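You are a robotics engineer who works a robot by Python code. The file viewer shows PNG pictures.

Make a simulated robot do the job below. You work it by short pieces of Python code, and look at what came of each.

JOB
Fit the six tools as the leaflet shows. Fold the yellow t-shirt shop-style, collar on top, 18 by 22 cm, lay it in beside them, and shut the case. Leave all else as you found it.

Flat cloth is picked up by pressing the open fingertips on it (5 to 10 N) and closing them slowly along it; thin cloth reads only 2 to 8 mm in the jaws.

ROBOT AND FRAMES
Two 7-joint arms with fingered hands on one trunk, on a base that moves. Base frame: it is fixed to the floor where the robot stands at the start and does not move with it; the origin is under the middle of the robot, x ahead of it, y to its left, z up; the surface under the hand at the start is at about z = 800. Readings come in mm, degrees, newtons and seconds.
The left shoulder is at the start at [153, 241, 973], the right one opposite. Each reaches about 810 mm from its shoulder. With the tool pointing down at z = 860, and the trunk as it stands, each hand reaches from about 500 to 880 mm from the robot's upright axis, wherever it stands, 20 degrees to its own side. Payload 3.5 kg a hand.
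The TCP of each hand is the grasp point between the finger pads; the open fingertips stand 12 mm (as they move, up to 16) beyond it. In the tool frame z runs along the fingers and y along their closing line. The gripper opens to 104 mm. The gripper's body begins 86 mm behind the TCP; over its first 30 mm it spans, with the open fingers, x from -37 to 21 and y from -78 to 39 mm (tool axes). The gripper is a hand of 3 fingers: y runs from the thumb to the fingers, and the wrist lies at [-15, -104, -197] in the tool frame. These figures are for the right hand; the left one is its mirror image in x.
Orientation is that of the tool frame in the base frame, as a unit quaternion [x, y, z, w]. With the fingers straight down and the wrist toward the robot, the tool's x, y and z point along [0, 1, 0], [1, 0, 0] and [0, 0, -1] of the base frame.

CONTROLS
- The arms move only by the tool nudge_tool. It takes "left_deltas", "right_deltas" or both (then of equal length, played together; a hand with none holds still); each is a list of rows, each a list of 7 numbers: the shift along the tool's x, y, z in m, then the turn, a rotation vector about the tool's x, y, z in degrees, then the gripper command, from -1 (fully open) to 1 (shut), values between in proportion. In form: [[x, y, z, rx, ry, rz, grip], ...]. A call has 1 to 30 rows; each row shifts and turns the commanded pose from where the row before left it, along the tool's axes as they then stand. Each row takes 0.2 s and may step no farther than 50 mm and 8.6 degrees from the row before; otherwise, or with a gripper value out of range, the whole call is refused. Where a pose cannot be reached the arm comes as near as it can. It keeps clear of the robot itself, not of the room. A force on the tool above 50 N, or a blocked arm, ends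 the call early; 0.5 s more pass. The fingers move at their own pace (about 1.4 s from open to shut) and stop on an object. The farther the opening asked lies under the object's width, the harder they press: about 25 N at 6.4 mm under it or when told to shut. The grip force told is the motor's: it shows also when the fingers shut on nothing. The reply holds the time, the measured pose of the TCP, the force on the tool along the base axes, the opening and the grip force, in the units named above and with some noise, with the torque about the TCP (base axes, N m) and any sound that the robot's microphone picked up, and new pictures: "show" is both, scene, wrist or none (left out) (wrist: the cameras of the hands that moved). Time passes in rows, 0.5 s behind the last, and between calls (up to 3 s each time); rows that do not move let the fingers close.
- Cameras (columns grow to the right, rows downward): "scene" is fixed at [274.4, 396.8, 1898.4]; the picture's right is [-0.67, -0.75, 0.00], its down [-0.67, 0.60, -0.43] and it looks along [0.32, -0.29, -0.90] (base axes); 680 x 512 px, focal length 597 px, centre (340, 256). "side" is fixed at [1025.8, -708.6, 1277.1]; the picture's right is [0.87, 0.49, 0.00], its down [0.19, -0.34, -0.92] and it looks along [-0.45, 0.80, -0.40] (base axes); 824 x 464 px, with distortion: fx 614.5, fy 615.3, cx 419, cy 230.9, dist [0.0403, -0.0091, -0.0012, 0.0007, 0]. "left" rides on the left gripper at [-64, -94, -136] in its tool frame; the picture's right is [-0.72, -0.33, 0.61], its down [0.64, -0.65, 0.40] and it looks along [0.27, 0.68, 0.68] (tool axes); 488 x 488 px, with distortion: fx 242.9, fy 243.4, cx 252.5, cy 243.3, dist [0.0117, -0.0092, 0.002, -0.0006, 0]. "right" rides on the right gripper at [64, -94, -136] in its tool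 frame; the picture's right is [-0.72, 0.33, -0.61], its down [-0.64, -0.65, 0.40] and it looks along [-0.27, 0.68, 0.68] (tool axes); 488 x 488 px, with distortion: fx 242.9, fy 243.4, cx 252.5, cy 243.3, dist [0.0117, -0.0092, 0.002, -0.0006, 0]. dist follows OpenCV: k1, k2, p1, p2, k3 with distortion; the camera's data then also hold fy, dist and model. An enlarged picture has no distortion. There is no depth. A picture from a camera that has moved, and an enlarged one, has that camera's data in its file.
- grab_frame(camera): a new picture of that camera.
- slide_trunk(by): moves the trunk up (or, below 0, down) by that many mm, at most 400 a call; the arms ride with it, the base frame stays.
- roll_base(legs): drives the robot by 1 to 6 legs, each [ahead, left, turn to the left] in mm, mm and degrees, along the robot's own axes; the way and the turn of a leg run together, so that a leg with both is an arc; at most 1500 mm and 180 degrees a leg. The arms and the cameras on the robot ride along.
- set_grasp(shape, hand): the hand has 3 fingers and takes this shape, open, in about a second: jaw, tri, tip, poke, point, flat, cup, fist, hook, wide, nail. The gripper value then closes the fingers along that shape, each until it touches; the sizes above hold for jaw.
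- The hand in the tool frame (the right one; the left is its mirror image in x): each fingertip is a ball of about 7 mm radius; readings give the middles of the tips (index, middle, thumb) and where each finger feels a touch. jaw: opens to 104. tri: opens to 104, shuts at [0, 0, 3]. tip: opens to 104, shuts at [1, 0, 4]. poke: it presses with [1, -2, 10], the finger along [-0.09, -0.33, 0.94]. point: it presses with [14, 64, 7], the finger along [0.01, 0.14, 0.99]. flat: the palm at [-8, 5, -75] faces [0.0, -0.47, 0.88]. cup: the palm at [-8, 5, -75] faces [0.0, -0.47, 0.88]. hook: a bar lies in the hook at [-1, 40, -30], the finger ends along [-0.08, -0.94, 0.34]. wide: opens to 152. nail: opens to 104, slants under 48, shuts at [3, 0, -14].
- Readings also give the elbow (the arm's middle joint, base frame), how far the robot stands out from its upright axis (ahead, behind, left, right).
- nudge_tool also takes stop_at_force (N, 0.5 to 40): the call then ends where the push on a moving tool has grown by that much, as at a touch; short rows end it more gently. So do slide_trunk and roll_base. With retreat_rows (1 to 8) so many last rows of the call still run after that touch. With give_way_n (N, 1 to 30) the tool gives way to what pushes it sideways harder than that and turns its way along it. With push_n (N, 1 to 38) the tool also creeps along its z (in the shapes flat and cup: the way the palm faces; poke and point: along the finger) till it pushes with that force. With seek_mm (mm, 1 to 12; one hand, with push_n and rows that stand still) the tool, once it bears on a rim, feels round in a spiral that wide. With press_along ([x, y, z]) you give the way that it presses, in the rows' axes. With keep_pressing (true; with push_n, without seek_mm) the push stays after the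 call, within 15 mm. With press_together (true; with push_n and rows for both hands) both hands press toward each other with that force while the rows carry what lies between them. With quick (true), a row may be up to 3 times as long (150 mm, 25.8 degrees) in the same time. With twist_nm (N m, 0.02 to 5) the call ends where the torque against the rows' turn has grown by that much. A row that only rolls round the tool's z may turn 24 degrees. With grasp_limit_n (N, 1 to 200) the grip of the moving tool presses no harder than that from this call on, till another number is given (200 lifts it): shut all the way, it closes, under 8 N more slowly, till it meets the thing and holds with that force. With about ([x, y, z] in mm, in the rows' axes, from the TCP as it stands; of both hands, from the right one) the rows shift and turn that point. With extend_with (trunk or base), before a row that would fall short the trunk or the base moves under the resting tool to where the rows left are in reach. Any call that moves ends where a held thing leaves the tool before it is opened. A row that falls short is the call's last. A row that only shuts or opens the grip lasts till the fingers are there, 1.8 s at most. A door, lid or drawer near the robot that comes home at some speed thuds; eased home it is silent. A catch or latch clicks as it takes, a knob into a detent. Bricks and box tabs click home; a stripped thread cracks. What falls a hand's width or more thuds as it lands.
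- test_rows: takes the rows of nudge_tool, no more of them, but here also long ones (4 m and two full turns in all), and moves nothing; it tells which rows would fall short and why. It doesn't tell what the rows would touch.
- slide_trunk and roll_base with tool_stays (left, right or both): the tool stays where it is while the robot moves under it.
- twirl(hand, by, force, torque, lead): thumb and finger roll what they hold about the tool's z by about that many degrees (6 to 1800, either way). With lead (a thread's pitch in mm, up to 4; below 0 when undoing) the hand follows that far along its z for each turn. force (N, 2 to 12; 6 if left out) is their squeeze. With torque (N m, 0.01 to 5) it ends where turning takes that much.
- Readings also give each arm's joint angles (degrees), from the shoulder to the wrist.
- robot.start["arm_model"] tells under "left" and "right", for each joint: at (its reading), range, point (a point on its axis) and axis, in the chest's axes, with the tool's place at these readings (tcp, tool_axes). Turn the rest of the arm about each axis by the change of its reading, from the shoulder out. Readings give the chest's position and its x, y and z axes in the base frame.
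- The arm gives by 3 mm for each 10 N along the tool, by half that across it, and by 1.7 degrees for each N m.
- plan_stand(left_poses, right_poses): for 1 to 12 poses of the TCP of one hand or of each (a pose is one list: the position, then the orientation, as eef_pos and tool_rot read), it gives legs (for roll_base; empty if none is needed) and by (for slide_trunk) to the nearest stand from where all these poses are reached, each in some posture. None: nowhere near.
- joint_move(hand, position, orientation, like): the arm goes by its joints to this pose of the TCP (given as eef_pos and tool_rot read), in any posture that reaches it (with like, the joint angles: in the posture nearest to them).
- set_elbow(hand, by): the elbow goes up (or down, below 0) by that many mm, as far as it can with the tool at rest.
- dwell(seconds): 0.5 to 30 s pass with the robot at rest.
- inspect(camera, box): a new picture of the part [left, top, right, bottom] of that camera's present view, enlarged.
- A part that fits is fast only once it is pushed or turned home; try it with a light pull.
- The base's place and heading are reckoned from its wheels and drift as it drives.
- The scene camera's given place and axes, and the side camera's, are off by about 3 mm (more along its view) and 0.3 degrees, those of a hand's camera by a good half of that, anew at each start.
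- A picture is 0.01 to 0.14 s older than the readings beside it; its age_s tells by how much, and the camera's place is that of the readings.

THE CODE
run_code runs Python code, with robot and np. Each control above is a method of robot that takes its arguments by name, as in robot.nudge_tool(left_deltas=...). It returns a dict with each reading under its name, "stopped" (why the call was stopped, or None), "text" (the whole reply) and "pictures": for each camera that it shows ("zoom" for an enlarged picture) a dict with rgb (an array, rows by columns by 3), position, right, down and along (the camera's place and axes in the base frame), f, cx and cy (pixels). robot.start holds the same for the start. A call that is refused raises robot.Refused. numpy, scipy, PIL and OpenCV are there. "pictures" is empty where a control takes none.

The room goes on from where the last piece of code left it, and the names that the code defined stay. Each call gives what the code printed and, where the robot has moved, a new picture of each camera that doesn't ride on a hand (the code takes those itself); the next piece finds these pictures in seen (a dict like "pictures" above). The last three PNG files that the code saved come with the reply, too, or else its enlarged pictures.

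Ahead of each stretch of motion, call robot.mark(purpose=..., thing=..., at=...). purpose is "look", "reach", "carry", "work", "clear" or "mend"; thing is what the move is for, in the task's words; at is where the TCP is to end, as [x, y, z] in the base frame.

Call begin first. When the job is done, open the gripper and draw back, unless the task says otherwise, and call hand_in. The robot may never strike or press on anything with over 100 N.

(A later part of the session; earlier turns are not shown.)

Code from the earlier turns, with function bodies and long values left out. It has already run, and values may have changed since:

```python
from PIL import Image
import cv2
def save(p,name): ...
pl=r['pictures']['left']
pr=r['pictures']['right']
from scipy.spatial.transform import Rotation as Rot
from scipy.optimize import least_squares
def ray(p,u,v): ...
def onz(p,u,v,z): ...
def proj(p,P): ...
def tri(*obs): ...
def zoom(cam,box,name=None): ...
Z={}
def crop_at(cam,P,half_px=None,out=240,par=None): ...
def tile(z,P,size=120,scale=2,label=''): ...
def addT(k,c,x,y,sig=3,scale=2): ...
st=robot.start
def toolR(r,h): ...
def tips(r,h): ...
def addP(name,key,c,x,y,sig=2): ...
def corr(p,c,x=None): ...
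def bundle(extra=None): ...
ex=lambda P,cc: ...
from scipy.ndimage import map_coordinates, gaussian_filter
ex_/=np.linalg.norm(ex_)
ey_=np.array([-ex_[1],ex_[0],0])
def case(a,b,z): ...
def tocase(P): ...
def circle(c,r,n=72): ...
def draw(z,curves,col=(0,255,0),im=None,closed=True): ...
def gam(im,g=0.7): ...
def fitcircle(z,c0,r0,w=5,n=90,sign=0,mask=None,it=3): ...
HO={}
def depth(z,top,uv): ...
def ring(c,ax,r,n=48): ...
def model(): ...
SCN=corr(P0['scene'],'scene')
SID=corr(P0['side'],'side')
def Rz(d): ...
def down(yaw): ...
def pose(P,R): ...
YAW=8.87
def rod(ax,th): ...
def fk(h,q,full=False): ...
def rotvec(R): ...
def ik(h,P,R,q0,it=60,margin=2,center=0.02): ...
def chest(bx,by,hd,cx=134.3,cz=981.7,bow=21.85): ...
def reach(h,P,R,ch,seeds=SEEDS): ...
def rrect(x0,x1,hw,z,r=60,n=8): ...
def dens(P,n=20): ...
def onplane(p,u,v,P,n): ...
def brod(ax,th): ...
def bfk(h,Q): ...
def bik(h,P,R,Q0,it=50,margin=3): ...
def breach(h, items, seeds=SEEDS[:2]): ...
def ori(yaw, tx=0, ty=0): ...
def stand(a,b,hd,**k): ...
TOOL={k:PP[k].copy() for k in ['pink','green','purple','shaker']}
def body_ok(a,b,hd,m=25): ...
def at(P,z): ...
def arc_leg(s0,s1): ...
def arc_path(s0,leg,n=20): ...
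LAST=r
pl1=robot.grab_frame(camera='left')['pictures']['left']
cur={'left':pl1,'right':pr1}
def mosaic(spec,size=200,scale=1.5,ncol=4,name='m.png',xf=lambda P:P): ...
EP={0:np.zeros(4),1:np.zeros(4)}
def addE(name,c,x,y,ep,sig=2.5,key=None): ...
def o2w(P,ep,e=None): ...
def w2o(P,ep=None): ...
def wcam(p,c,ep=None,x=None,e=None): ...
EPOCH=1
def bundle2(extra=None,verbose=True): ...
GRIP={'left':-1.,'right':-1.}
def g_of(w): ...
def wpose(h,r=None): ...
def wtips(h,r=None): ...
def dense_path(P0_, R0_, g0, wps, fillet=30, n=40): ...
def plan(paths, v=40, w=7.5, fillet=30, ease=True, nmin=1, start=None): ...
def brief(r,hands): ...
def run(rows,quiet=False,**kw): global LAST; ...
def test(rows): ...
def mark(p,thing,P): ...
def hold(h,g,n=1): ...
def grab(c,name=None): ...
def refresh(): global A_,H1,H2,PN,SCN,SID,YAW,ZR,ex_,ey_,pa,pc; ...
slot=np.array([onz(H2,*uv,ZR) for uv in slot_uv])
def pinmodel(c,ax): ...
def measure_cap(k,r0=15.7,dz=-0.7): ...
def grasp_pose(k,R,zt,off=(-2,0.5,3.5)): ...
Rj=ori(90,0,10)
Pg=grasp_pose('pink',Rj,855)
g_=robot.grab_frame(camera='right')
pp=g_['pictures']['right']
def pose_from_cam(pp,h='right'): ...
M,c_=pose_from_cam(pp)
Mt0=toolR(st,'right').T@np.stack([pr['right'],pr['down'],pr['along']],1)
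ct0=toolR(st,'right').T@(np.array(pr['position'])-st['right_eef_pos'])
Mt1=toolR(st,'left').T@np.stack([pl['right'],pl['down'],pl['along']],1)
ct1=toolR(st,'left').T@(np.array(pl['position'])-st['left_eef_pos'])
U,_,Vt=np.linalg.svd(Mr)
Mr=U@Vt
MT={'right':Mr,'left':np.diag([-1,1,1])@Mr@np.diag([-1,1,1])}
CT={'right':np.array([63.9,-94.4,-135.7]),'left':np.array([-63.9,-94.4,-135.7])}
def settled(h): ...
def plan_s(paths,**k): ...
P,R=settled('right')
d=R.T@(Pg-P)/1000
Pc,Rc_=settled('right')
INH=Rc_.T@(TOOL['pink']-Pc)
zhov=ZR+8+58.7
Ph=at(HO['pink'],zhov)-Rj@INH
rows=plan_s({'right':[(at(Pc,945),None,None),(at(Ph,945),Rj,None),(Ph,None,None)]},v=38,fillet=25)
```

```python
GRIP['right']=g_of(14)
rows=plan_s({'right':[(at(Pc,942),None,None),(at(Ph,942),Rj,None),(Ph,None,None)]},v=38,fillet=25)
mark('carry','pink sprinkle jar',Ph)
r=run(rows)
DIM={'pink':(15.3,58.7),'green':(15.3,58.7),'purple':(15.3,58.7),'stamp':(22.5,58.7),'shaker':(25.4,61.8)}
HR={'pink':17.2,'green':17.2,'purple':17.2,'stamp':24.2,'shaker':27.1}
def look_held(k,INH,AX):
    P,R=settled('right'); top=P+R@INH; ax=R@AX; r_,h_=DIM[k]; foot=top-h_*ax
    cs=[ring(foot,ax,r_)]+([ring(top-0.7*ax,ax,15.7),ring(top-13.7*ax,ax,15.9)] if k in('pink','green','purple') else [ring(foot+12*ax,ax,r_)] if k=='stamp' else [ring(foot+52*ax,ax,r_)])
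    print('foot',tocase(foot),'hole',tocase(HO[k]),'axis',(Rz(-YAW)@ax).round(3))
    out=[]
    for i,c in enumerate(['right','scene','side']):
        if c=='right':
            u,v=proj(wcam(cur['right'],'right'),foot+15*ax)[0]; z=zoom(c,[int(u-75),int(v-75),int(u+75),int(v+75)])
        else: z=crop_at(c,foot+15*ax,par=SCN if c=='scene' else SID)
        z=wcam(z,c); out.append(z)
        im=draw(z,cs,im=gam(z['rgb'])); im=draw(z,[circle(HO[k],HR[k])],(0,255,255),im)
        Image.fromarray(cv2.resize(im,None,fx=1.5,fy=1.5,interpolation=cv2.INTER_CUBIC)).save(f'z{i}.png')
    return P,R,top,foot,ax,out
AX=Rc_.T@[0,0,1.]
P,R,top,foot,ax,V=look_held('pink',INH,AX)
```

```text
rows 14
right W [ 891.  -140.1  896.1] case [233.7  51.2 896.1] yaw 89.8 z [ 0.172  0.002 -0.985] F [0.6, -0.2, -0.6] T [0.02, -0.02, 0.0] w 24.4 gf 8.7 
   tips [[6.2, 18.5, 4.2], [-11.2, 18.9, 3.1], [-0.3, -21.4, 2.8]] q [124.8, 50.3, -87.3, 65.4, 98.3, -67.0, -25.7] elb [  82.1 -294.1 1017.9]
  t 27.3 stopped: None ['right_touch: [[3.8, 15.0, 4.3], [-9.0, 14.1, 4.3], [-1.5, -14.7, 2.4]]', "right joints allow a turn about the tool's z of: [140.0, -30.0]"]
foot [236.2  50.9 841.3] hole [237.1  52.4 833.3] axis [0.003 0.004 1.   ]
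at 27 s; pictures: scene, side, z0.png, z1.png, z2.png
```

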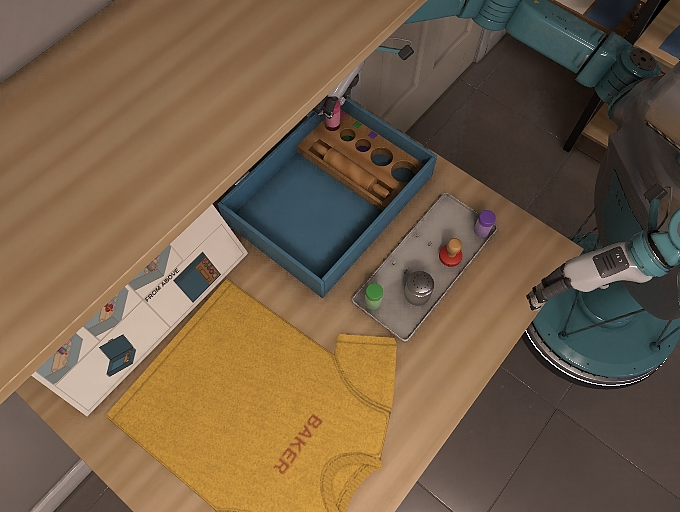

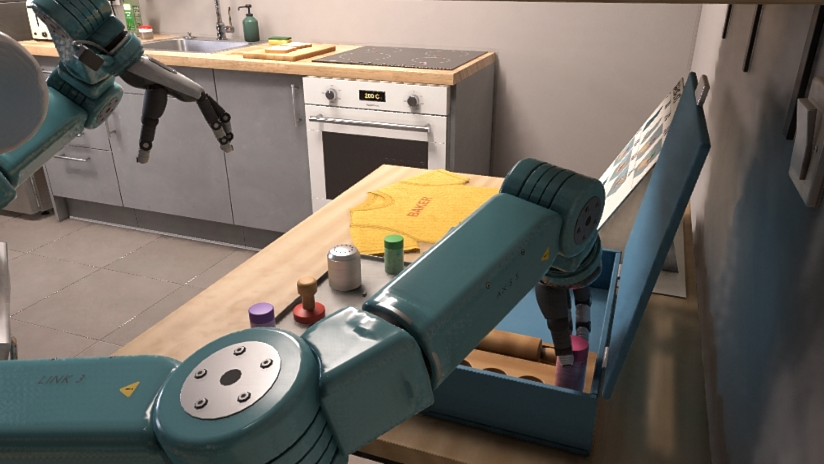

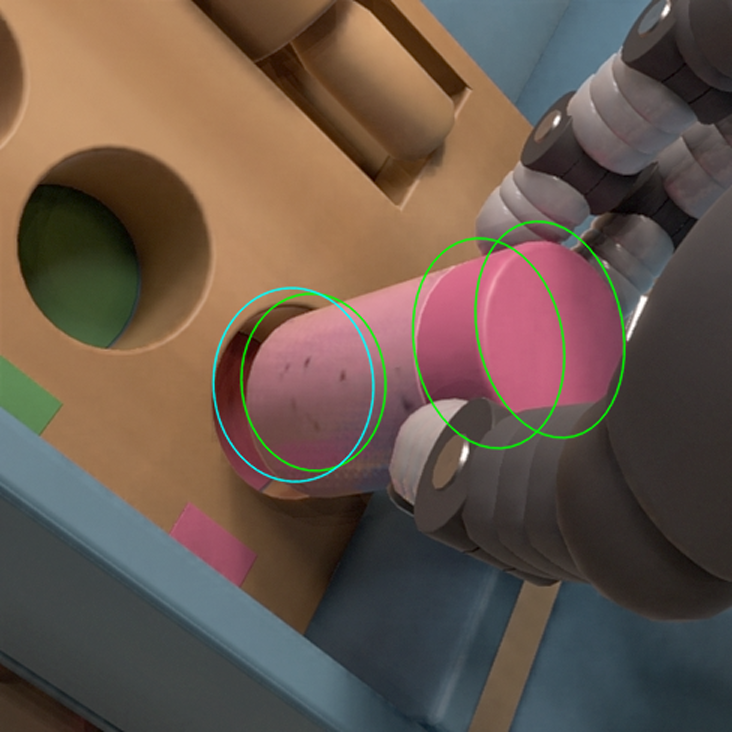

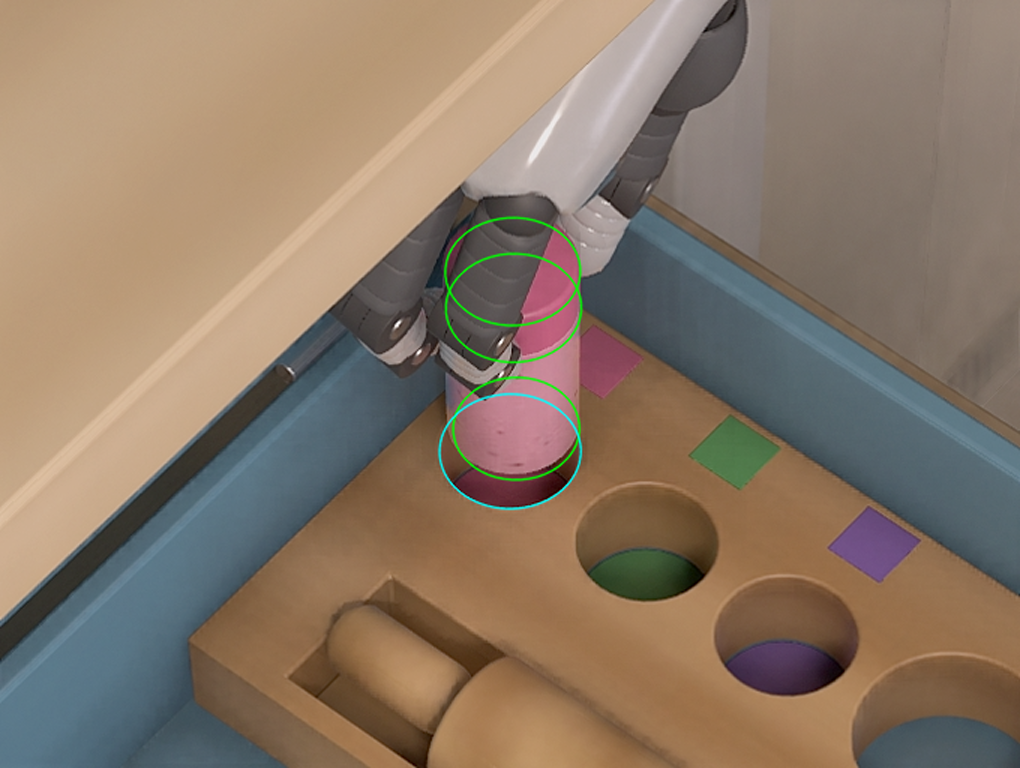

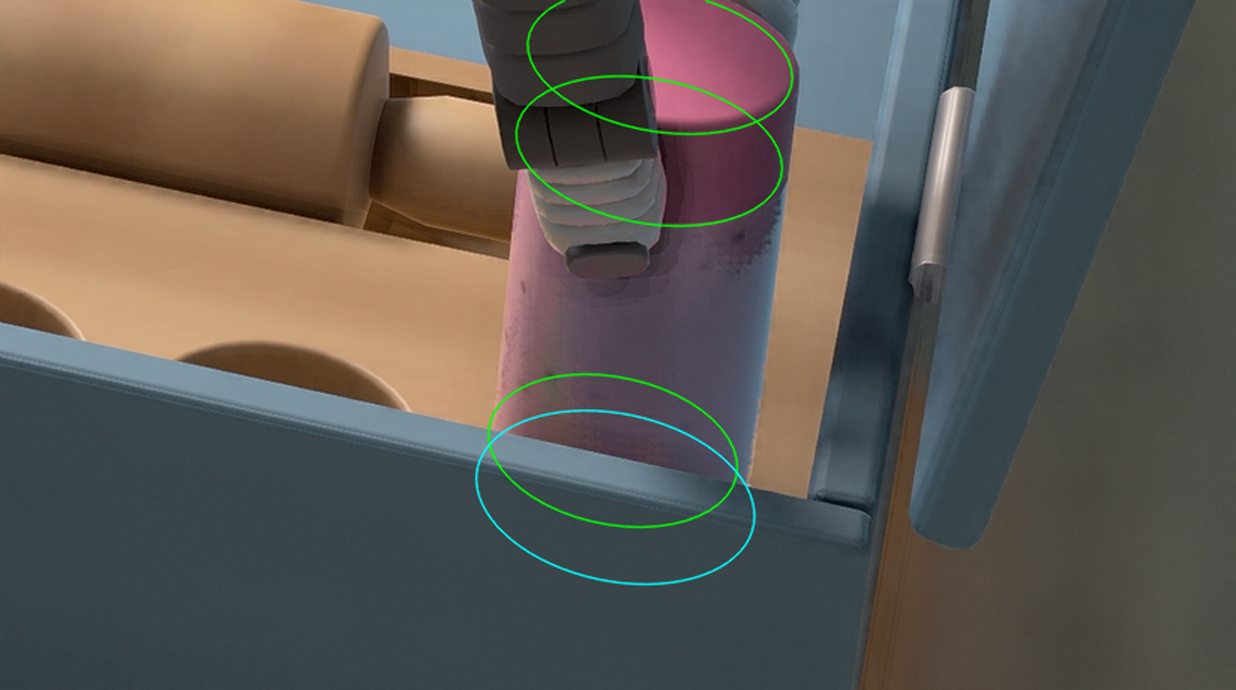

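```python
pp=grab('right'); z=zoom('right',[60,100,400,440])
for i,q in enumerate([wcam(pp,'right'),wcam(z,'right')]):
    im=draw(q,[circle(HO[k],HR[k]) for k in HR]+[slot],(0,255,255),gam(q['rgb']))
    im=draw(q,[ring(foot,ax,15.3),ring(top-0.7*ax,ax,15.7)],im=im)
    for Q in P+np.array(LAST['right_fingertips'])@R.T:
        u,v=proj(q,Q)[0]; rr=7*q['f']/((Q-q['position'])@q['along']); cv2.circle(im,(int(u*16),int(v*16)),int(rr*16),(255,0,0),1,cv2.LINE_AA,4)
    Image.fromarray(cv2.resize(im,None,fx=2,fy=2,interpolation=cv2.INTER_CUBIC)).save(f'z{i}.png')
print({k:v for k,v in V[0].items() if k!='rgb'}); print({k:v for k,v in wcam(z,'right').items() if k!='rgb'})
print(tocase(settled('right')[0]),tocase(P))
```

```text
{'position': array([ 819.68434083, -247.61817986, 1019.57680563]), 'right': array([0.54509542, 0.41310728, 0.72946738]), 'down': array([ 0.79242257, -0.53803616, -0.28735165]), 'along': array([ 0.27381221,  0.73465372, -0.62066675]), 'f': 792.2, 'cx': 381.9, 'cy': 57.5, 'age_s': 0.045}
{'position': array([ 819.68434083, -247.61817986, 1019.57680563]), 'right': array([0.54509542, 0.41310728, 0.72946738]), 'down': array([ 0.79242257, -0.53803616, -0.28735165]), 'along': array([ 0.27381221,  0.73465372, -0.62066675]), 'f': 349.1, 'cx': 275.9, 'cy': 206.9, 'age_s': 0.045}
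[234.6  50.5 895.2] [234.6  50.5 895.2]
at 27 s; pictures: z0.png, z1.png
```

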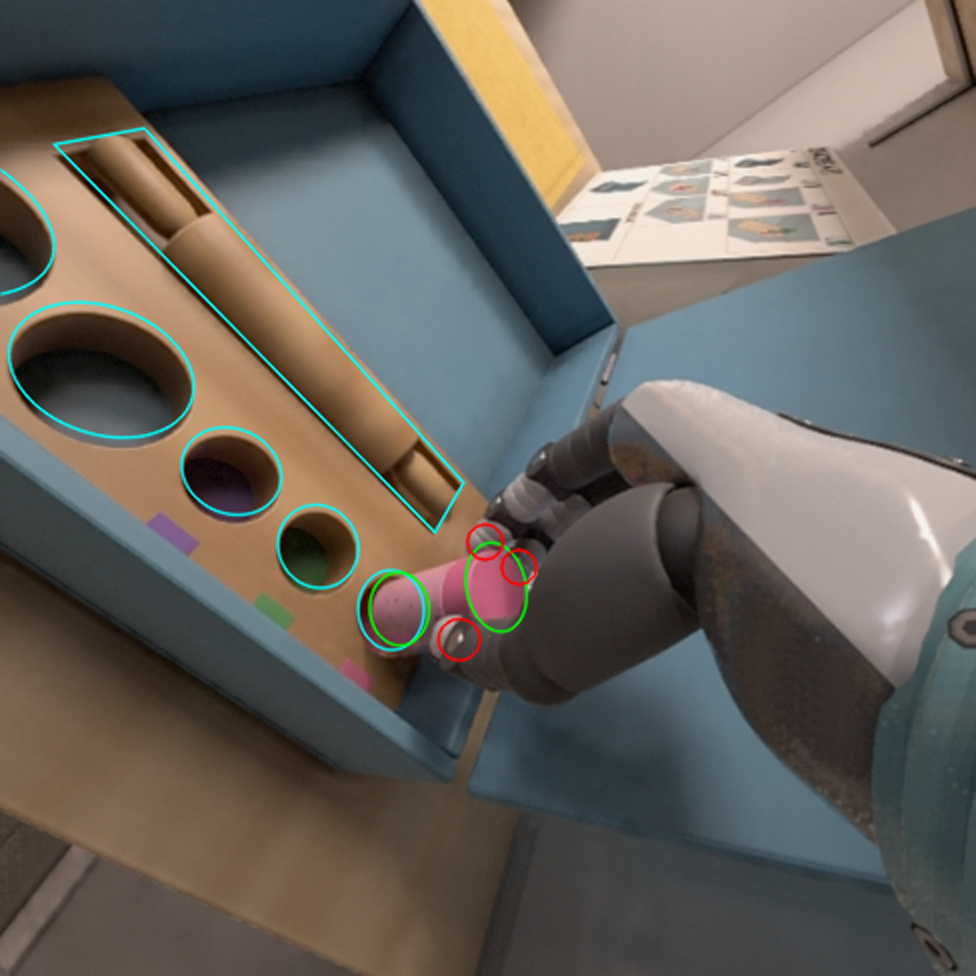

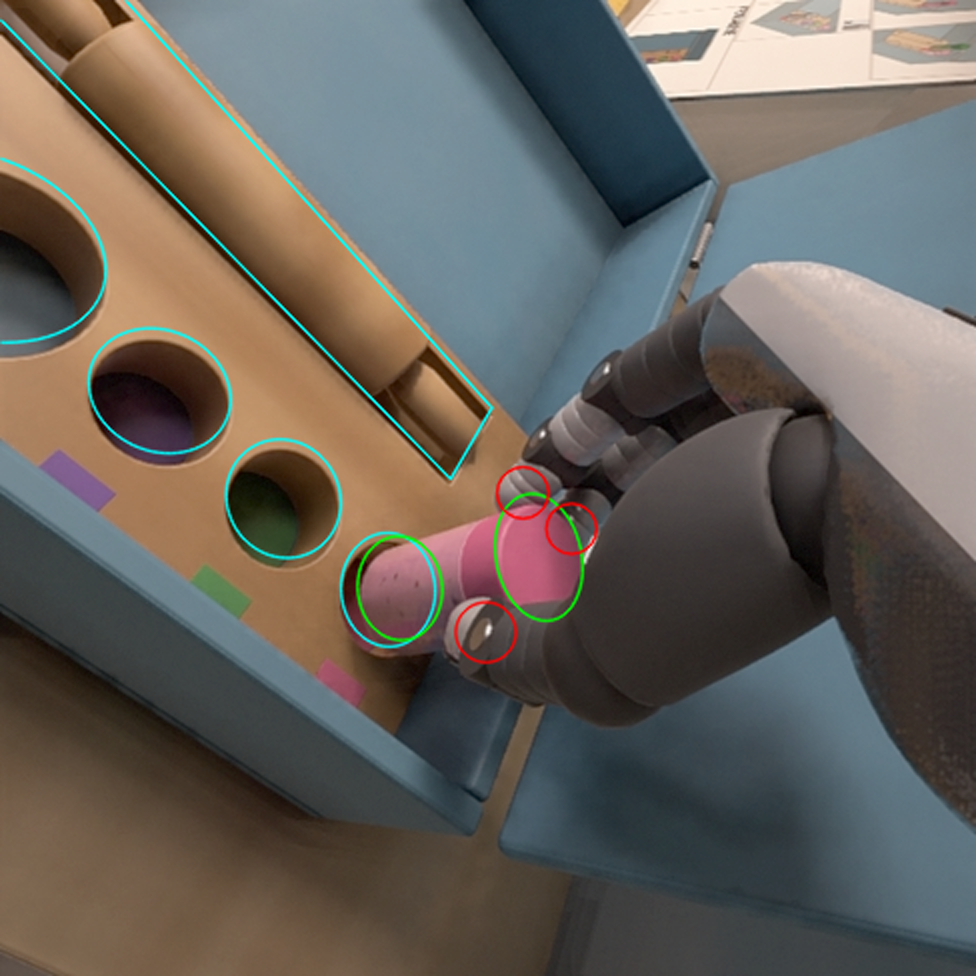

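```python
def edge_fit(fn,x0,ws=(10,5,3),prior=None,fs=0.8):
    # fn(x)-> list of (picture, closed curve points, mask or None)
    x=np.array(x0,float); cache={}
    for w in ws:
        data=[]
        for z,cv_,m in fn(x):
            key=id(z['rgb'])
            if key not in cache: cache[key]=gaussian_filter(z['rgb'].astype(float)**0.7*5,(1,1,0))
            g_=cache[key]; q=proj(z,cv_); t=np.roll(q,-1,0)-np.roll(q,1,0); nn=np.stack([t[:,1],-t[:,0]],1); nn/=np.linalg.norm(nn,axis=1)[:,None]+1e-9
            s=np.arange(-w,w+.01,.25); xy=q[:,None]+s[None,:,None]*nn[:,None]
            pr_=np.stack([map_coordinates(g_[...,k],[xy[...,1],xy[...,0]],order=1,mode='nearest') for k in range(3)],-1)
            gr=np.linalg.norm(np.gradient(pr_,axis=1),axis=2); j=gr.argmax(1); tgt=xy[np.arange(len(q)),j]
            H_,W_=g_.shape[:2]; ok=(j>0)&(j<len(s)-1)&(q[:,0]>2)&(q[:,0]<W_-3)&(q[:,1]>2)&(q[:,1]<H_-3)
            if m is not None: ok&=m
            data.append((tgt,nn,ok))
        def res(x_):
            r=[(((proj(z,cv_)-tgt)*nn).sum(1))[ok] for (z,cv_,m),(tgt,nn,ok) in zip(fn(x_),data)]
            if prior is not None: r.append((x_-np.array(x0))/np.array(prior)*0.3)
            return np.concatenate(r)
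        x=least_squares(res,x,loss='cauchy',f_scale=fs).x
    return x
def shifted(z,d): q=dict(z); q['position']=z['position']+np.array(d); return q
def reg_hand(z,holes):
    fn=lambda d:[(shifted(z,d),circle(HO[k],HR[k]),None) for k in holes]
    return edge_fit(fn,[0,0,0],ws=(9,5,3),prior=[3,3,1])
zq=wcam(z,'right'); dh=reg_hand(zq,['green','purple','stamp']); print('hand shift (a,b,z)',(Rz(-YAW)@dh).round(1))
Vr=shifted(V[0],dh)
def facing(z,c,r_,lo=0.15):
    cv_=circle(c,r_); n=(cv_-c)/r_; d=z['position']-c; d[2]=0; d/=np.linalg.norm(d); return n@d>lo
def jarfn(x):
    t_=top+np.array([x[0],x[1],x[2]]); f_=t_-[0,0,58.7]
    return [(Vr,circle(t_-[0,0,.7],15.7),None),(Vr,circle(t_-[0,0,13.7],15.9),facing(Vr,t_,1)),(Vr,circle(f_,15.3),facing(Vr,t_,1)),
            (V[1],circle(f_,15.3),facing(V[1],t_,1)),(V[1],circle(t_-[0,0,13.7],15.9),facing(V[1],t_,1)),(V[2],circle(t_-[0,0,.7],15.7),None)]
x=edge_fit(jarfn,[0.5,-0.5,0.5],ws=(10,6,3),prior=[3,3,2]); print((Rz(-YAW)@x).round(1),'foot',tocase(top+x-[0,0,58.7]),'hole',tocase(HO['pink']))
for i,q in enumerate([Vr,V[1],V[2]]):
    im=draw(q,[circle(HO[k],HR[k]) for k in HR],(0,255,255),gam(q['rgb']))
    im=draw(q,[circle(top+x-[0,0,a],b) for a,b in [(.7,15.7),(13.7,15.9),(58.7,15.3)]],im=im)
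    Image.fromarray(cv2.resize(im,None,fx=1.3,fy=1.3,interpolation=cv2.INTER_CUBIC)).save(f'z{i}.png')
```

```text
hand shift (a,b,z) [-2.1  1.5  2.2]
[ 0.3 -0.2  1.8] foot [236.7  50.9 843.1] hole [237.1  52.4 833.3]
at 27 s; pictures: z0.png, z1.png, z2.png
```

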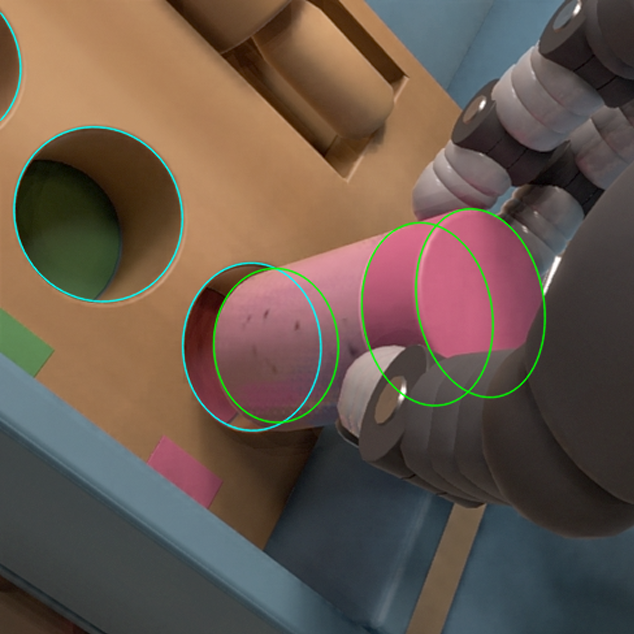

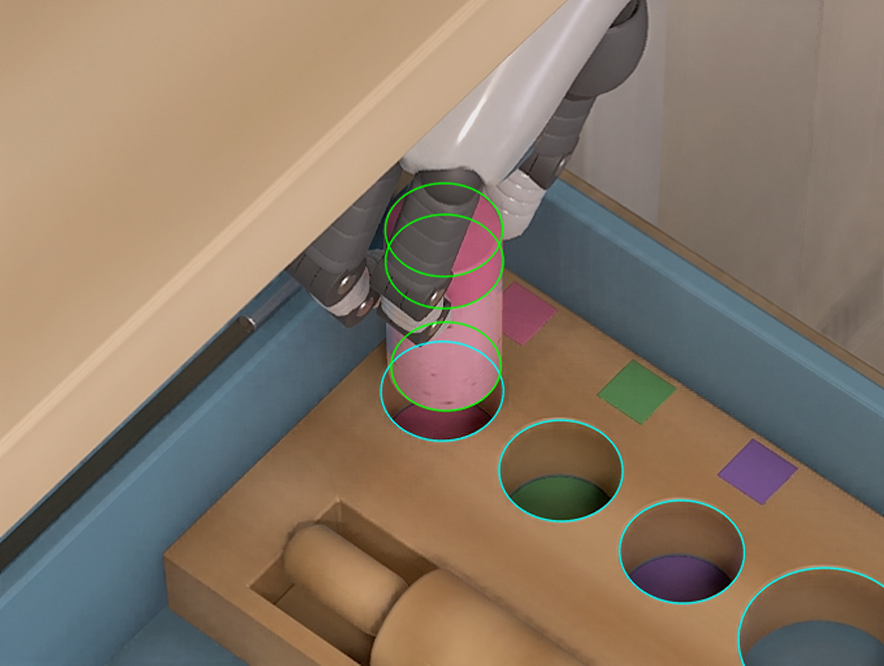

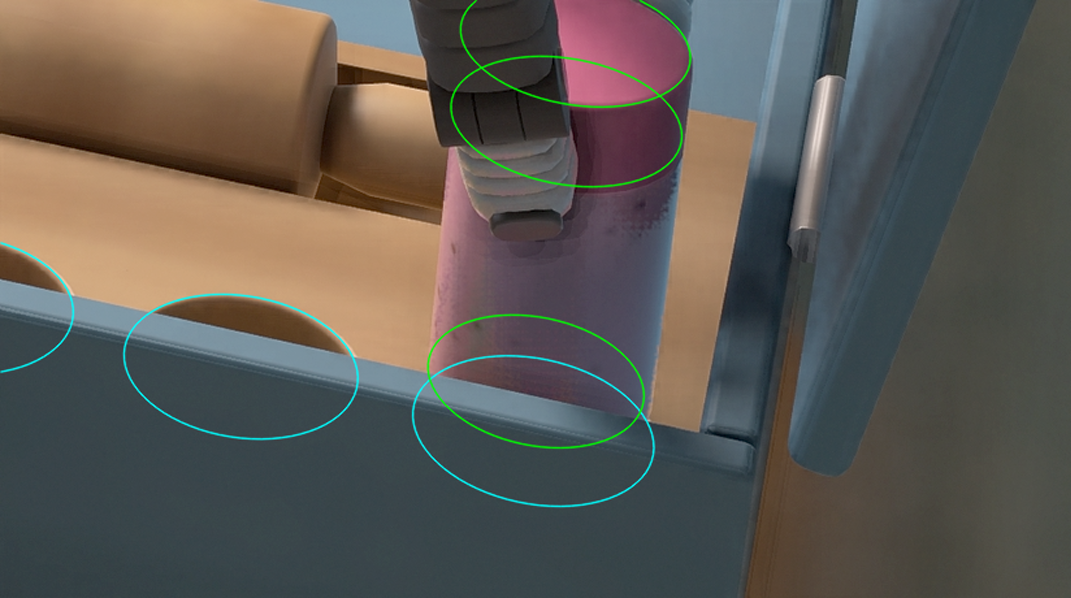

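```python
P,R=settled('right'); Pt=P+1.7*ey_-0.3*ex_
mark('carry','pink sprinkle jar',Pt-[0,0,36])
rows=plan_s({'right':[(Pt-[0,0,5],None,None),(Pt-[0,0,41],None,None)]},v=5,ease=False,fillet=1)
r=run(rows,stop_at_force=8)
print('descent',(settled('right')[0]-P).round(1))
z=zoom('right',[60,100,400,440],'z0.png')
```

```text
rows 9
right W [ 890.9 -139.   860.7] case [233.8  52.3 860.7] yaw 89.8 z [ 0.174  0.002 -0.985] F [-0.3, 0.0, 1.1] T [-0.02, 0.01, -0.01] w 25.2 gf 12.1 
   tips [[6.1, 18.1, 3.2], [-10.8, 18.6, 2.5], [0.5, -18.9, 2.9]] q [120.6, 51.5, -86.9, 67.8, 96.8, -63.2, -25.0] elb [  86.7 -296.6 1003.3]
  t 29.9 stopped: stopped in row 9 (right hand): the force on the tool changed by as much as was asked; the commanded pose now lies on the row's line, as far along as the tool got ['right_touch: [[3.6, 14.2, 4.5], [-9.2, 15.1, 3.1], [-1.2, -15.4, 2.9]]', "right joints allow a turn about the tool's z of: [140.0, -30.0]", "stopped in row 9 (right hand): the force on the tool changed by as much as was asked; the commanded pose now lies on the row's line, as far along as the tool got"]
descent [ -0.4   2.  -33.5]
at 30 s; pictures: scene, side, z0.png
```

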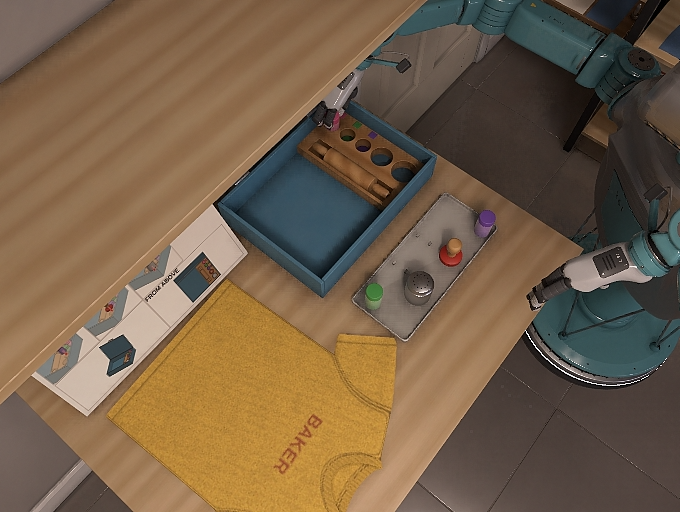

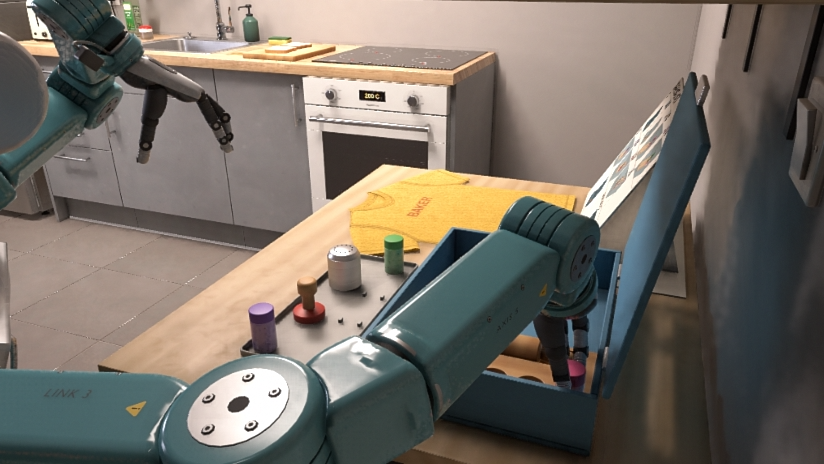

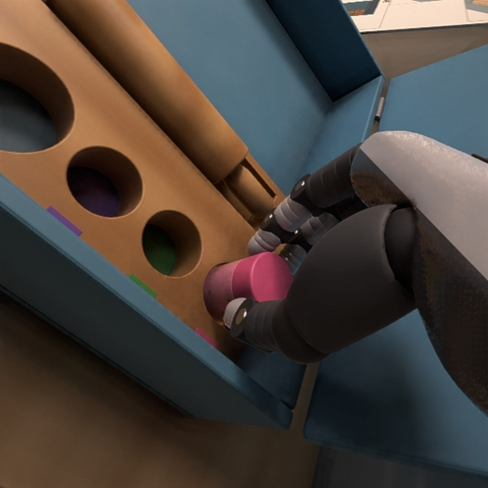

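```python
P,R=settled('right'); dn=R.T@[0,0,-1.]
mark('work','pink sprinkle jar',P)
g=GRIP['right']
r=run({'right_deltas':[[*map(float,dn*0.002),0,0,0,g]]*4},stop_at_force=15,grasp_limit_n=20)
P1,_=settled('right'); print('pressed',(P1-P).round(1))
Z['pk1']=zoom('right',[140,240,290,390],'z0.png')
r=run({'right_deltas':[[*map(float,-dn*0.002),0,0,0,g]]*2+[[0,0,0,0,0,0,g]]*2})
P2,_=settled('right'); print('pulled',(P2-P).round(1))
Z['pk2']=zoom('right',[140,240,290,390],'z1.png')
```

```text
rows 4
right W [ 890.1 -138.6  860.6] case [233.   52.8 860.6] yaw 89.7 z [ 0.177  0.012 -0.984] F [0.1, -1.1, 12.5] T [-0.05, -0.04, -0.02] w 24.6 gf 19.7 
   tips [[5.0, 16.6, 2.7], [-11.6, 19.6, 3.3], [0.5, -18.9, 2.9]] q [120.1, 51.9, -86.7, 68.4, 96.5, -62.5, -24.7] elb [  85.5 -296.  1003.7]
  t 31.0 stopped: None ['right_touch: [[4.2, 13.9, 3.8], [-10.0, 15.4, 3.0], [-0.9, -15.8, 3.1]]', "right joints allow a turn about the tool's z of: [150.0, -30.0]"]
pressed [-1.7 -0.6 -2.1]
rows 4
right W [ 890.  -138.7  861. ] case [232.9  52.7 861. ] yaw 89.7 z [ 0.176  0.006 -0.984] F [0.2, -0.5, 6.6] T [-0.01, 0.0, 0.0] w 24.0 gf 20.3 
   tips [[5.0, 16.6, 2.7], [-11.6, 19.6, 3.3], [0.5, -18.9, 2.9]] q [120.2, 51.8, -86.6, 68.4, 96.4, -62.9, -24.7] elb [  85.5 -296.  1003.7]
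  t 31.9 stopped: None ['left_mean force: [-0.2, -0.17, -0.17]', 'right_mean force: [0.65, -0.15, 7.57]', 'right_touch: [[3.8, 14.5, 3.9], [-10.3, 15.5, 3.0], [-0.8, -15.7, 3.2]]', "right joints allow a turn about the tool's z of: [150.0, -30.0]"]
pulled [-0.5  0.8 -1.2]
at 32 s; pictures: scene, side, z0.png, z1.png
```

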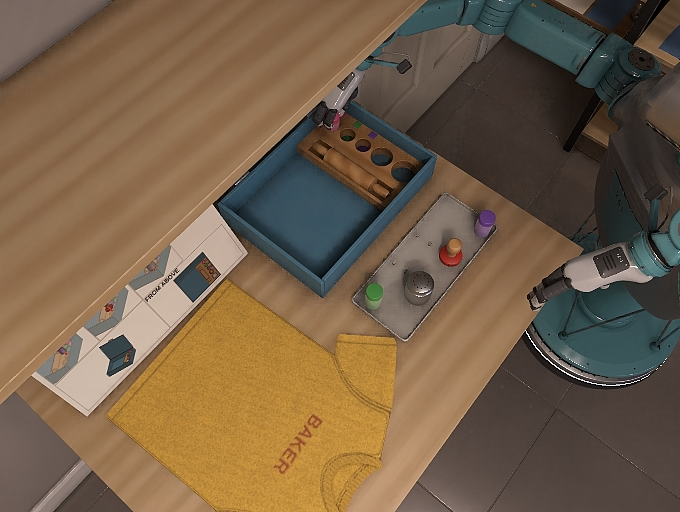

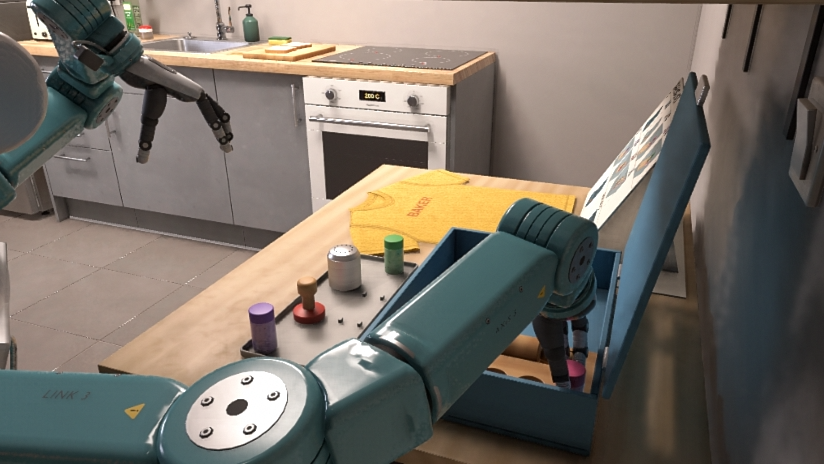

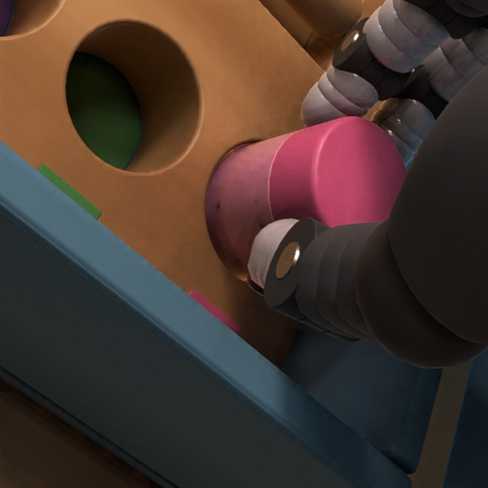

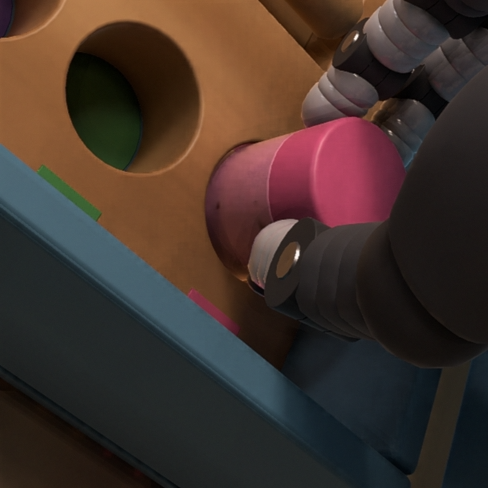

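```python
r=run({'right_deltas':[[*map(float,-dn*0.004),0,0,0,g]]*2+[[0,0,0,0,0,0,g]]*2})
P2,_=settled('right'); print('pulled',(P2-P).round(1))
Z['pk2']=zoom('right',[140,240,290,390],'z1.png')
```

```text
rows 4
right W [ 889.7 -138.3  863.8] case [232.7  53.1 863.8] yaw 89.8 z [ 0.174  0.002 -0.985] F [-0.2, -0.3, -0.4] T [-0.02, -0.01, -0.01] w 23.6 gf 14.4 
   tips [[6.0, 17.1, 3.6], [-11.2, 19.2, 3.9], [0.5, -18.9, 2.9]] q [120.6, 51.5, -86.3, 67.9, 96.5, -63.8, -24.8] elb [  88.9 -297.9 1005.6]
  t 32.8 stopped: None ['left_mean force: [0.43, -0.37, 0.07]', 'right_mean force: [-0.13, -0.09, -0.5]', 'right_touch: [[4.1, 13.8, 4.4], [-8.8, 15.7, 4.3], [-0.8, -15.8, 3.2]]', "right joints allow a turn about the tool's z of: [140.0, -30.0]"]
pulled [-1.3  0.8  2.9]
at 33 s; pictures: scene, side, z1.png
```

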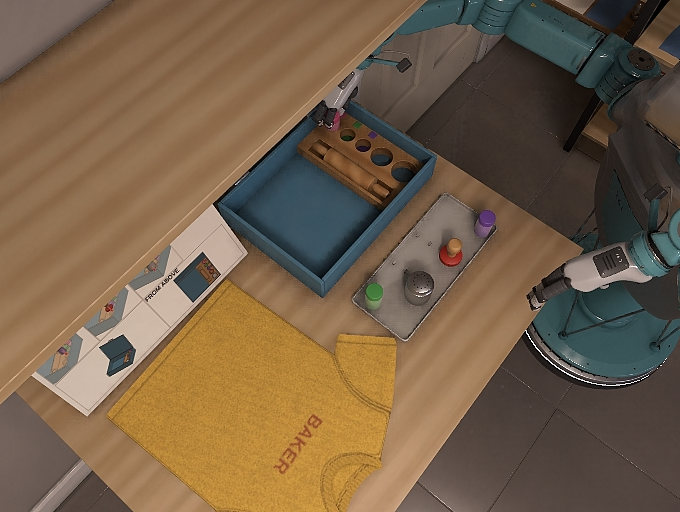

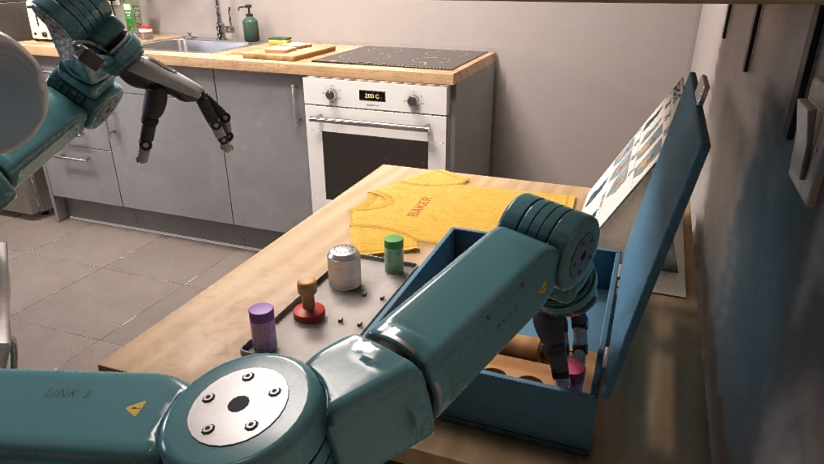

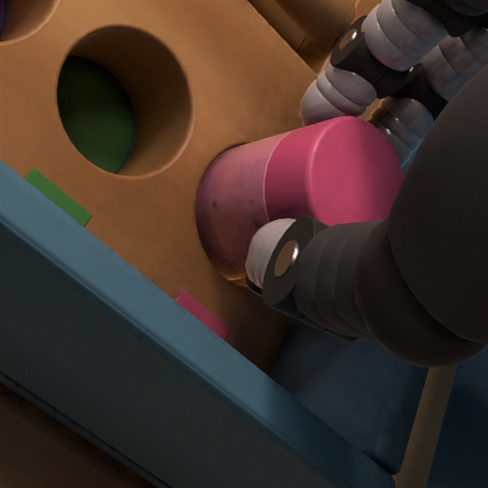

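```python
def est(h):
    P1,R1=settled(h); P2,R2=wpose(h); return (P1+P2)/2, R1@Rot.from_rotvec(rotvec(R1.T@R2)/2).as_matrix()
def plan_s(paths,**k): return plan(paths,start={h:est(h) for h in paths},**k)
mark('carry','pink sprinkle jar',P)
r=run({'right_deltas':[[*map(float,dn*0.004),0,0,0,g],[0,0,0,0,0,0,g_of(42)]]},quiet=True)
Rj5=ori(90,0,5)
Pg=grasp_pose('green',Rj5,855,off=(-2.5,0.3,3.5))
P,R=est('right')
rows=plan_s({'right':[(at(P,912),None,None),(at(Pg,912),Rj5,g_of(56)),(Pg,None,None)]},v=40,fillet=20)
t=test(rows)
if 'every row' in t['text']:
    mark('reach','green sprinkle jar',Pg)
    r=run(rows); print('err',(est('right')[0]-Pg).round(1))
    z=zoom('right',[140,200,290,350]); Zg=wcam(z,'right'); 
    Image.fromarray(draw(Zg,[circle(TOOL['green']-[0,0,.7],15.7),circle(TOOL['green']-[0,0,58.7],15.3)])).save('z0.png')
    z=wcam(crop_at('scene',at(HO['pink'],860),par=SCN),'scene'); z2_=wcam(crop_at('side',at(HO['pink'],860),par=SID),'side')
    for i,q in enumerate([z,z2_]): Image.fromarray(draw(q,[circle(at(HO['pink'],866.3),15.7)],im=gam(q['rgb']))).save(f'z{i+1}.png')
```

```text
test 14 rows: every row is in reach
right fingertips at the last pose, as now bent (base frame): [[519.0, 99.0, 855.0], [536.0, 102.0, 856.0], [533.0, 44.0, 856.0]]
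rows 14
right W [535.2  69.5 858.6] case [-85.7 313.  858.6] yaw 90.0 z [ 0.092 -0.005 -0.996] F [-0.7, -0.2, -0.8] T [-0.02, 0.0, -0.03] w 55.3 gf 0.0 
   tips [[6.1, 35.0, 4.2], [-11.1, 34.9, 4.0], [-0.3, -35.6, 3.3]] q [122.4, -2.6, -91.4, 45.6, 86.6, -60.7, 11.8] elb [ -62.4  -67.4 1024.1]
  t 37.5 stopped: None ["right joints allow a turn about the tool's z of: [60.0, -20.0]"]
err [-0.3  0.2 -0.3]
at 38 s; pictures: scene, side, z0.png, z1.png, z2.png
```

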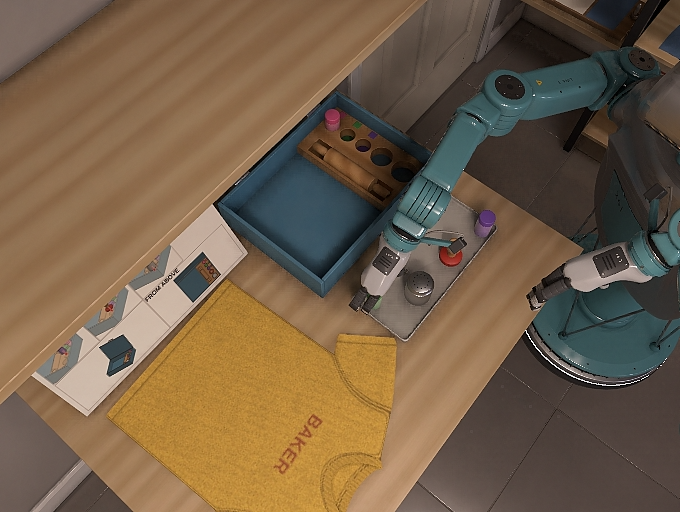

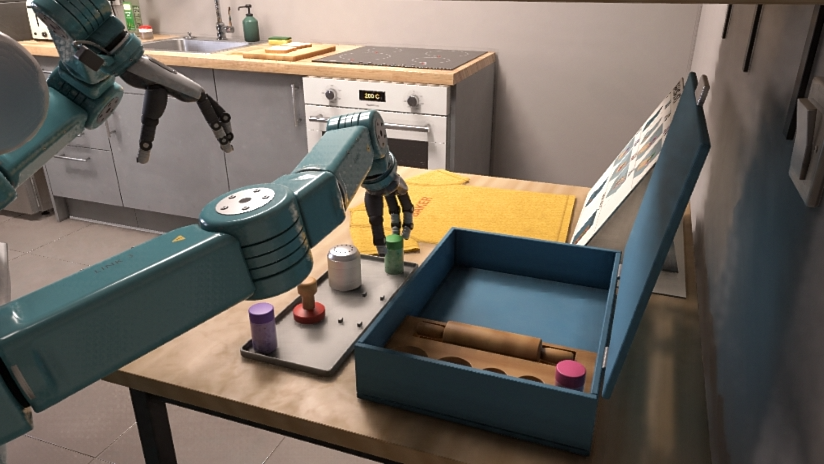

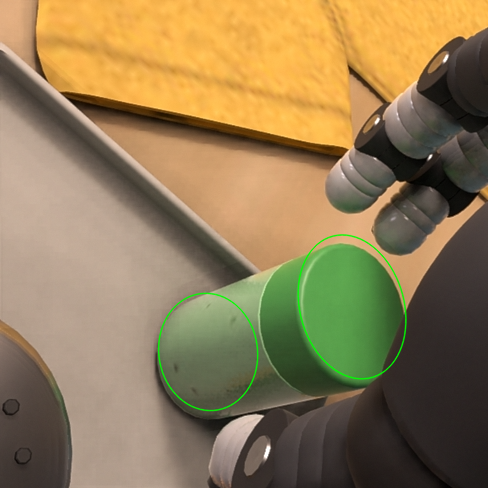

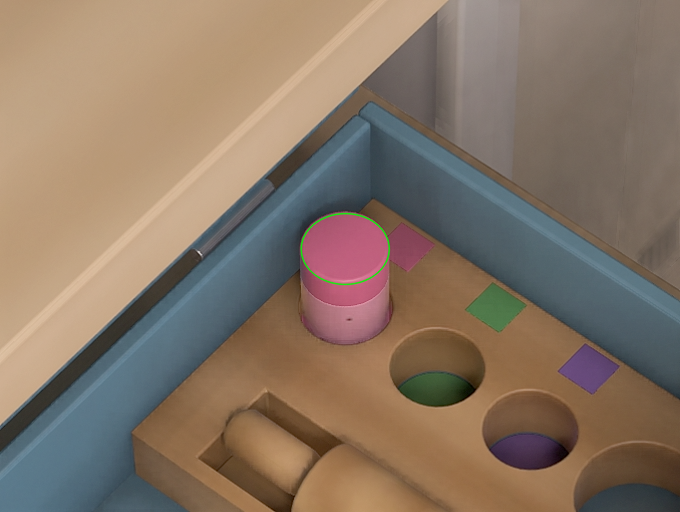

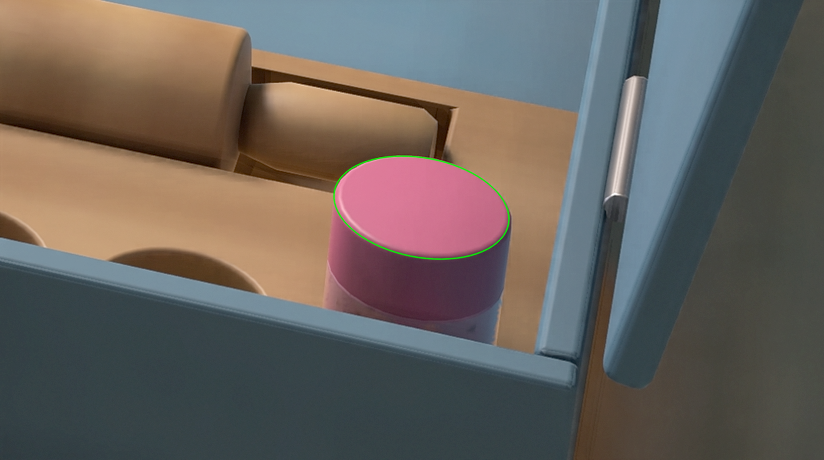

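```python
EP[1][:3]+=-1.4*ex_+1.2*ey_+[0,0,0.5]
def close_on(k,Pg,w_mid,w_end,lim,thing):
    P,R=est('right'); d=R.T@((Pg-P)*[1,1,0])/1000
    mark('reach',thing,Pg)
    r=run({'right_deltas':[[*map(float,d),0,0,0,g_of(w_mid)],[0,0,0,0,0,0,g_of(w_end)],[0,0,0,0,0,0,g_of(w_end)]]},grasp_limit_n=lim)
    Pc,Rc_=est('right'); return Pc,Rc_,Rc_.T@(TOOL[k]-Pc),Rc_.T@[0,0,1.]
def carry(k,Pc,Rp,INH,thing,ztop=946):
    Ph=at(HO[k],ZR+8+DIM[k][1])-Rp@INH; zc=ztop+DIM[k][1]-58.7+(Pc[2]-TOOL[k][2])
    rows=plan_s({'right':[(at(Pc,zc),None,None),(at(Ph,zc),Rp,None),(Ph,None,None)]},v=38,fillet=25)
    t=test(rows); assert 'every row' in t['text']
    mark('carry',thing,Ph); return run(rows)
def fit_held(k,INH,AX,holes,views=(0,1,2)):
    P,R,top,foot,ax,V=look_held(k,INH,AX)
    zq=wcam(zoom('right',[40,100,380,440]),'right'); dh=reg_hand(zq,holes); Vr=shifted(V[0],dh); print('hand shift (a,b,z)',(Rz(-YAW)@dh).round(1))
    VV=[Vr,V[1],V[2]]; h_=DIM[k][1]
    rings={'jar':[(.7,15.7,0),(13.7,15.9,1),(h_,15.3,1)],'stamp':[(h_-12,22.3,1),(h_,22.3,1)],'shaker':[(h_-52,25.5,1),(h_-.5,25.3,1)]}['jar' if k in('pink','green','purple') else k]
    def fn(x):
        t_=top+x[:3]; a_=ax+np.array([x[3],x[4],0])/60
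        out=[]
        for i in views:
            for d_,r_,half in rings:
                if i==2 and d_>30: continue
                out.append((VV[i],circle(t_-d_*a_,r_),facing(VV[i],t_,1) if half else None))
        return out
    x=edge_fit(fn,[0,0,0,0,0],ws=(12,6,3),prior=[3,3,2,1,1]); a_=ax+np.array([x[3],x[4],0])/60; ft=top+x[:3]-h_*a_
    print('fit',x.round(1),'top',tocase(top+x[:3]),'foot',tocase(ft),'hole',tocase(HO[k]))
    for i,q in enumerate(VV):
        im=draw(q,[circle(HO[j],HR[j]) for j in HR],(0,255,255),gam(q['rgb']))
        im=draw(q,[circle(top+x[:3]-d_*a_,r_) for d_,r_,_ in rings],im=im)
        Image.fromarray(cv2.resize(im,None,fx=1.3,fy=1.3,interpolation=cv2.INTER_CUBIC)).save(f'z{i}.png')
    return ft
Pc,Rc_,INH,AX=close_on('green',Pg,40,14,12,'green sprinkle jar'); print(INH.round(1))
carry('green',Pc,Rj5,INH,'green sprinkle jar')
ft=fit_held('green',INH,AX,['purple','stamp'])
```

```text
rows 3
right W [535.2  68.9 859.3] case [-85.8 312.4 859.3] yaw 90.0 z [ 0.088 -0.003 -0.996] F [0.2, 0.2, -1.0] T [0.03, 0.02, -0.03] w 24.8 gf 8.0 
   tips [[5.6, 18.5, 4.4], [-10.8, 18.6, 3.5], [-0.3, -20.5, 3.3]] q [122.4, -2.2, -91.4, 45.9, 86.6, -60.7, 11.7] elb [ -63.5  -69.  1023.5]
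  t 39.0 stopped: None ['left_mean force: [-0.24, 0.13, 0.3]', 'right_mean force: [0.1, 0.46, 0.15]', 'right_touch: [[4.3, 13.7, 3.9], [-9.7, 12.3, 4.1], [0.6, -16.3, 2.8]]', "right joints allow a turn about the tool's z of: [60.0, -20.0]"]
[-3.2  0.5 -3.5]
test 15 rows: every row is in reach
right fingertips at the last pose, as now bent (base frame): [[836.0, -126.0, 891.0], [852.0, -123.0, 892.0], [848.0, -163.0, 892.0]]
rows 15
right W [ 850.4 -144.9  896.2] case [192.9  52.6 896.2] yaw 90.0 z [ 0.088 -0.001 -0.996] F [0.8, 0.6, -2.0] T [0.0, -0.02, 0.02] w 22.4 gf 8.5 
   tips [[5.6, 18.5, 4.4], [-10.8, 18.6, 3.5], [-0.3, -20.5, 3.3]] q [124.3, 52.2, -85.2, 72.6, 99.2, -69.2, -18.5] elb [  86.5 -299.8 1016.2]
  t 42.4 stopped: None ['right_touch: [[4.2, 14.2, 3.5], [-9.3, 13.9, 3.9], [-0.3, -15.7, 4.5]]', "right joints allow a turn about the tool's z of: [150.0, -40.0]"]
foot [196.9  52.1 840.7] hole [194.1  52.4 833.3] axis [-0.001 -0.002  1.   ]
hand shift (a,b,z) [-0.2  0.7  1.2]
fit [ 0.4 -1.1  0.6  1.8  0.4] top [197.1  50.8 899.9] foot [195.3  50.8 841.2] hole [194.1  52.4 833.3]
at 42 s; pictures: scene, side, z0.png, z1.png, z2.png
```

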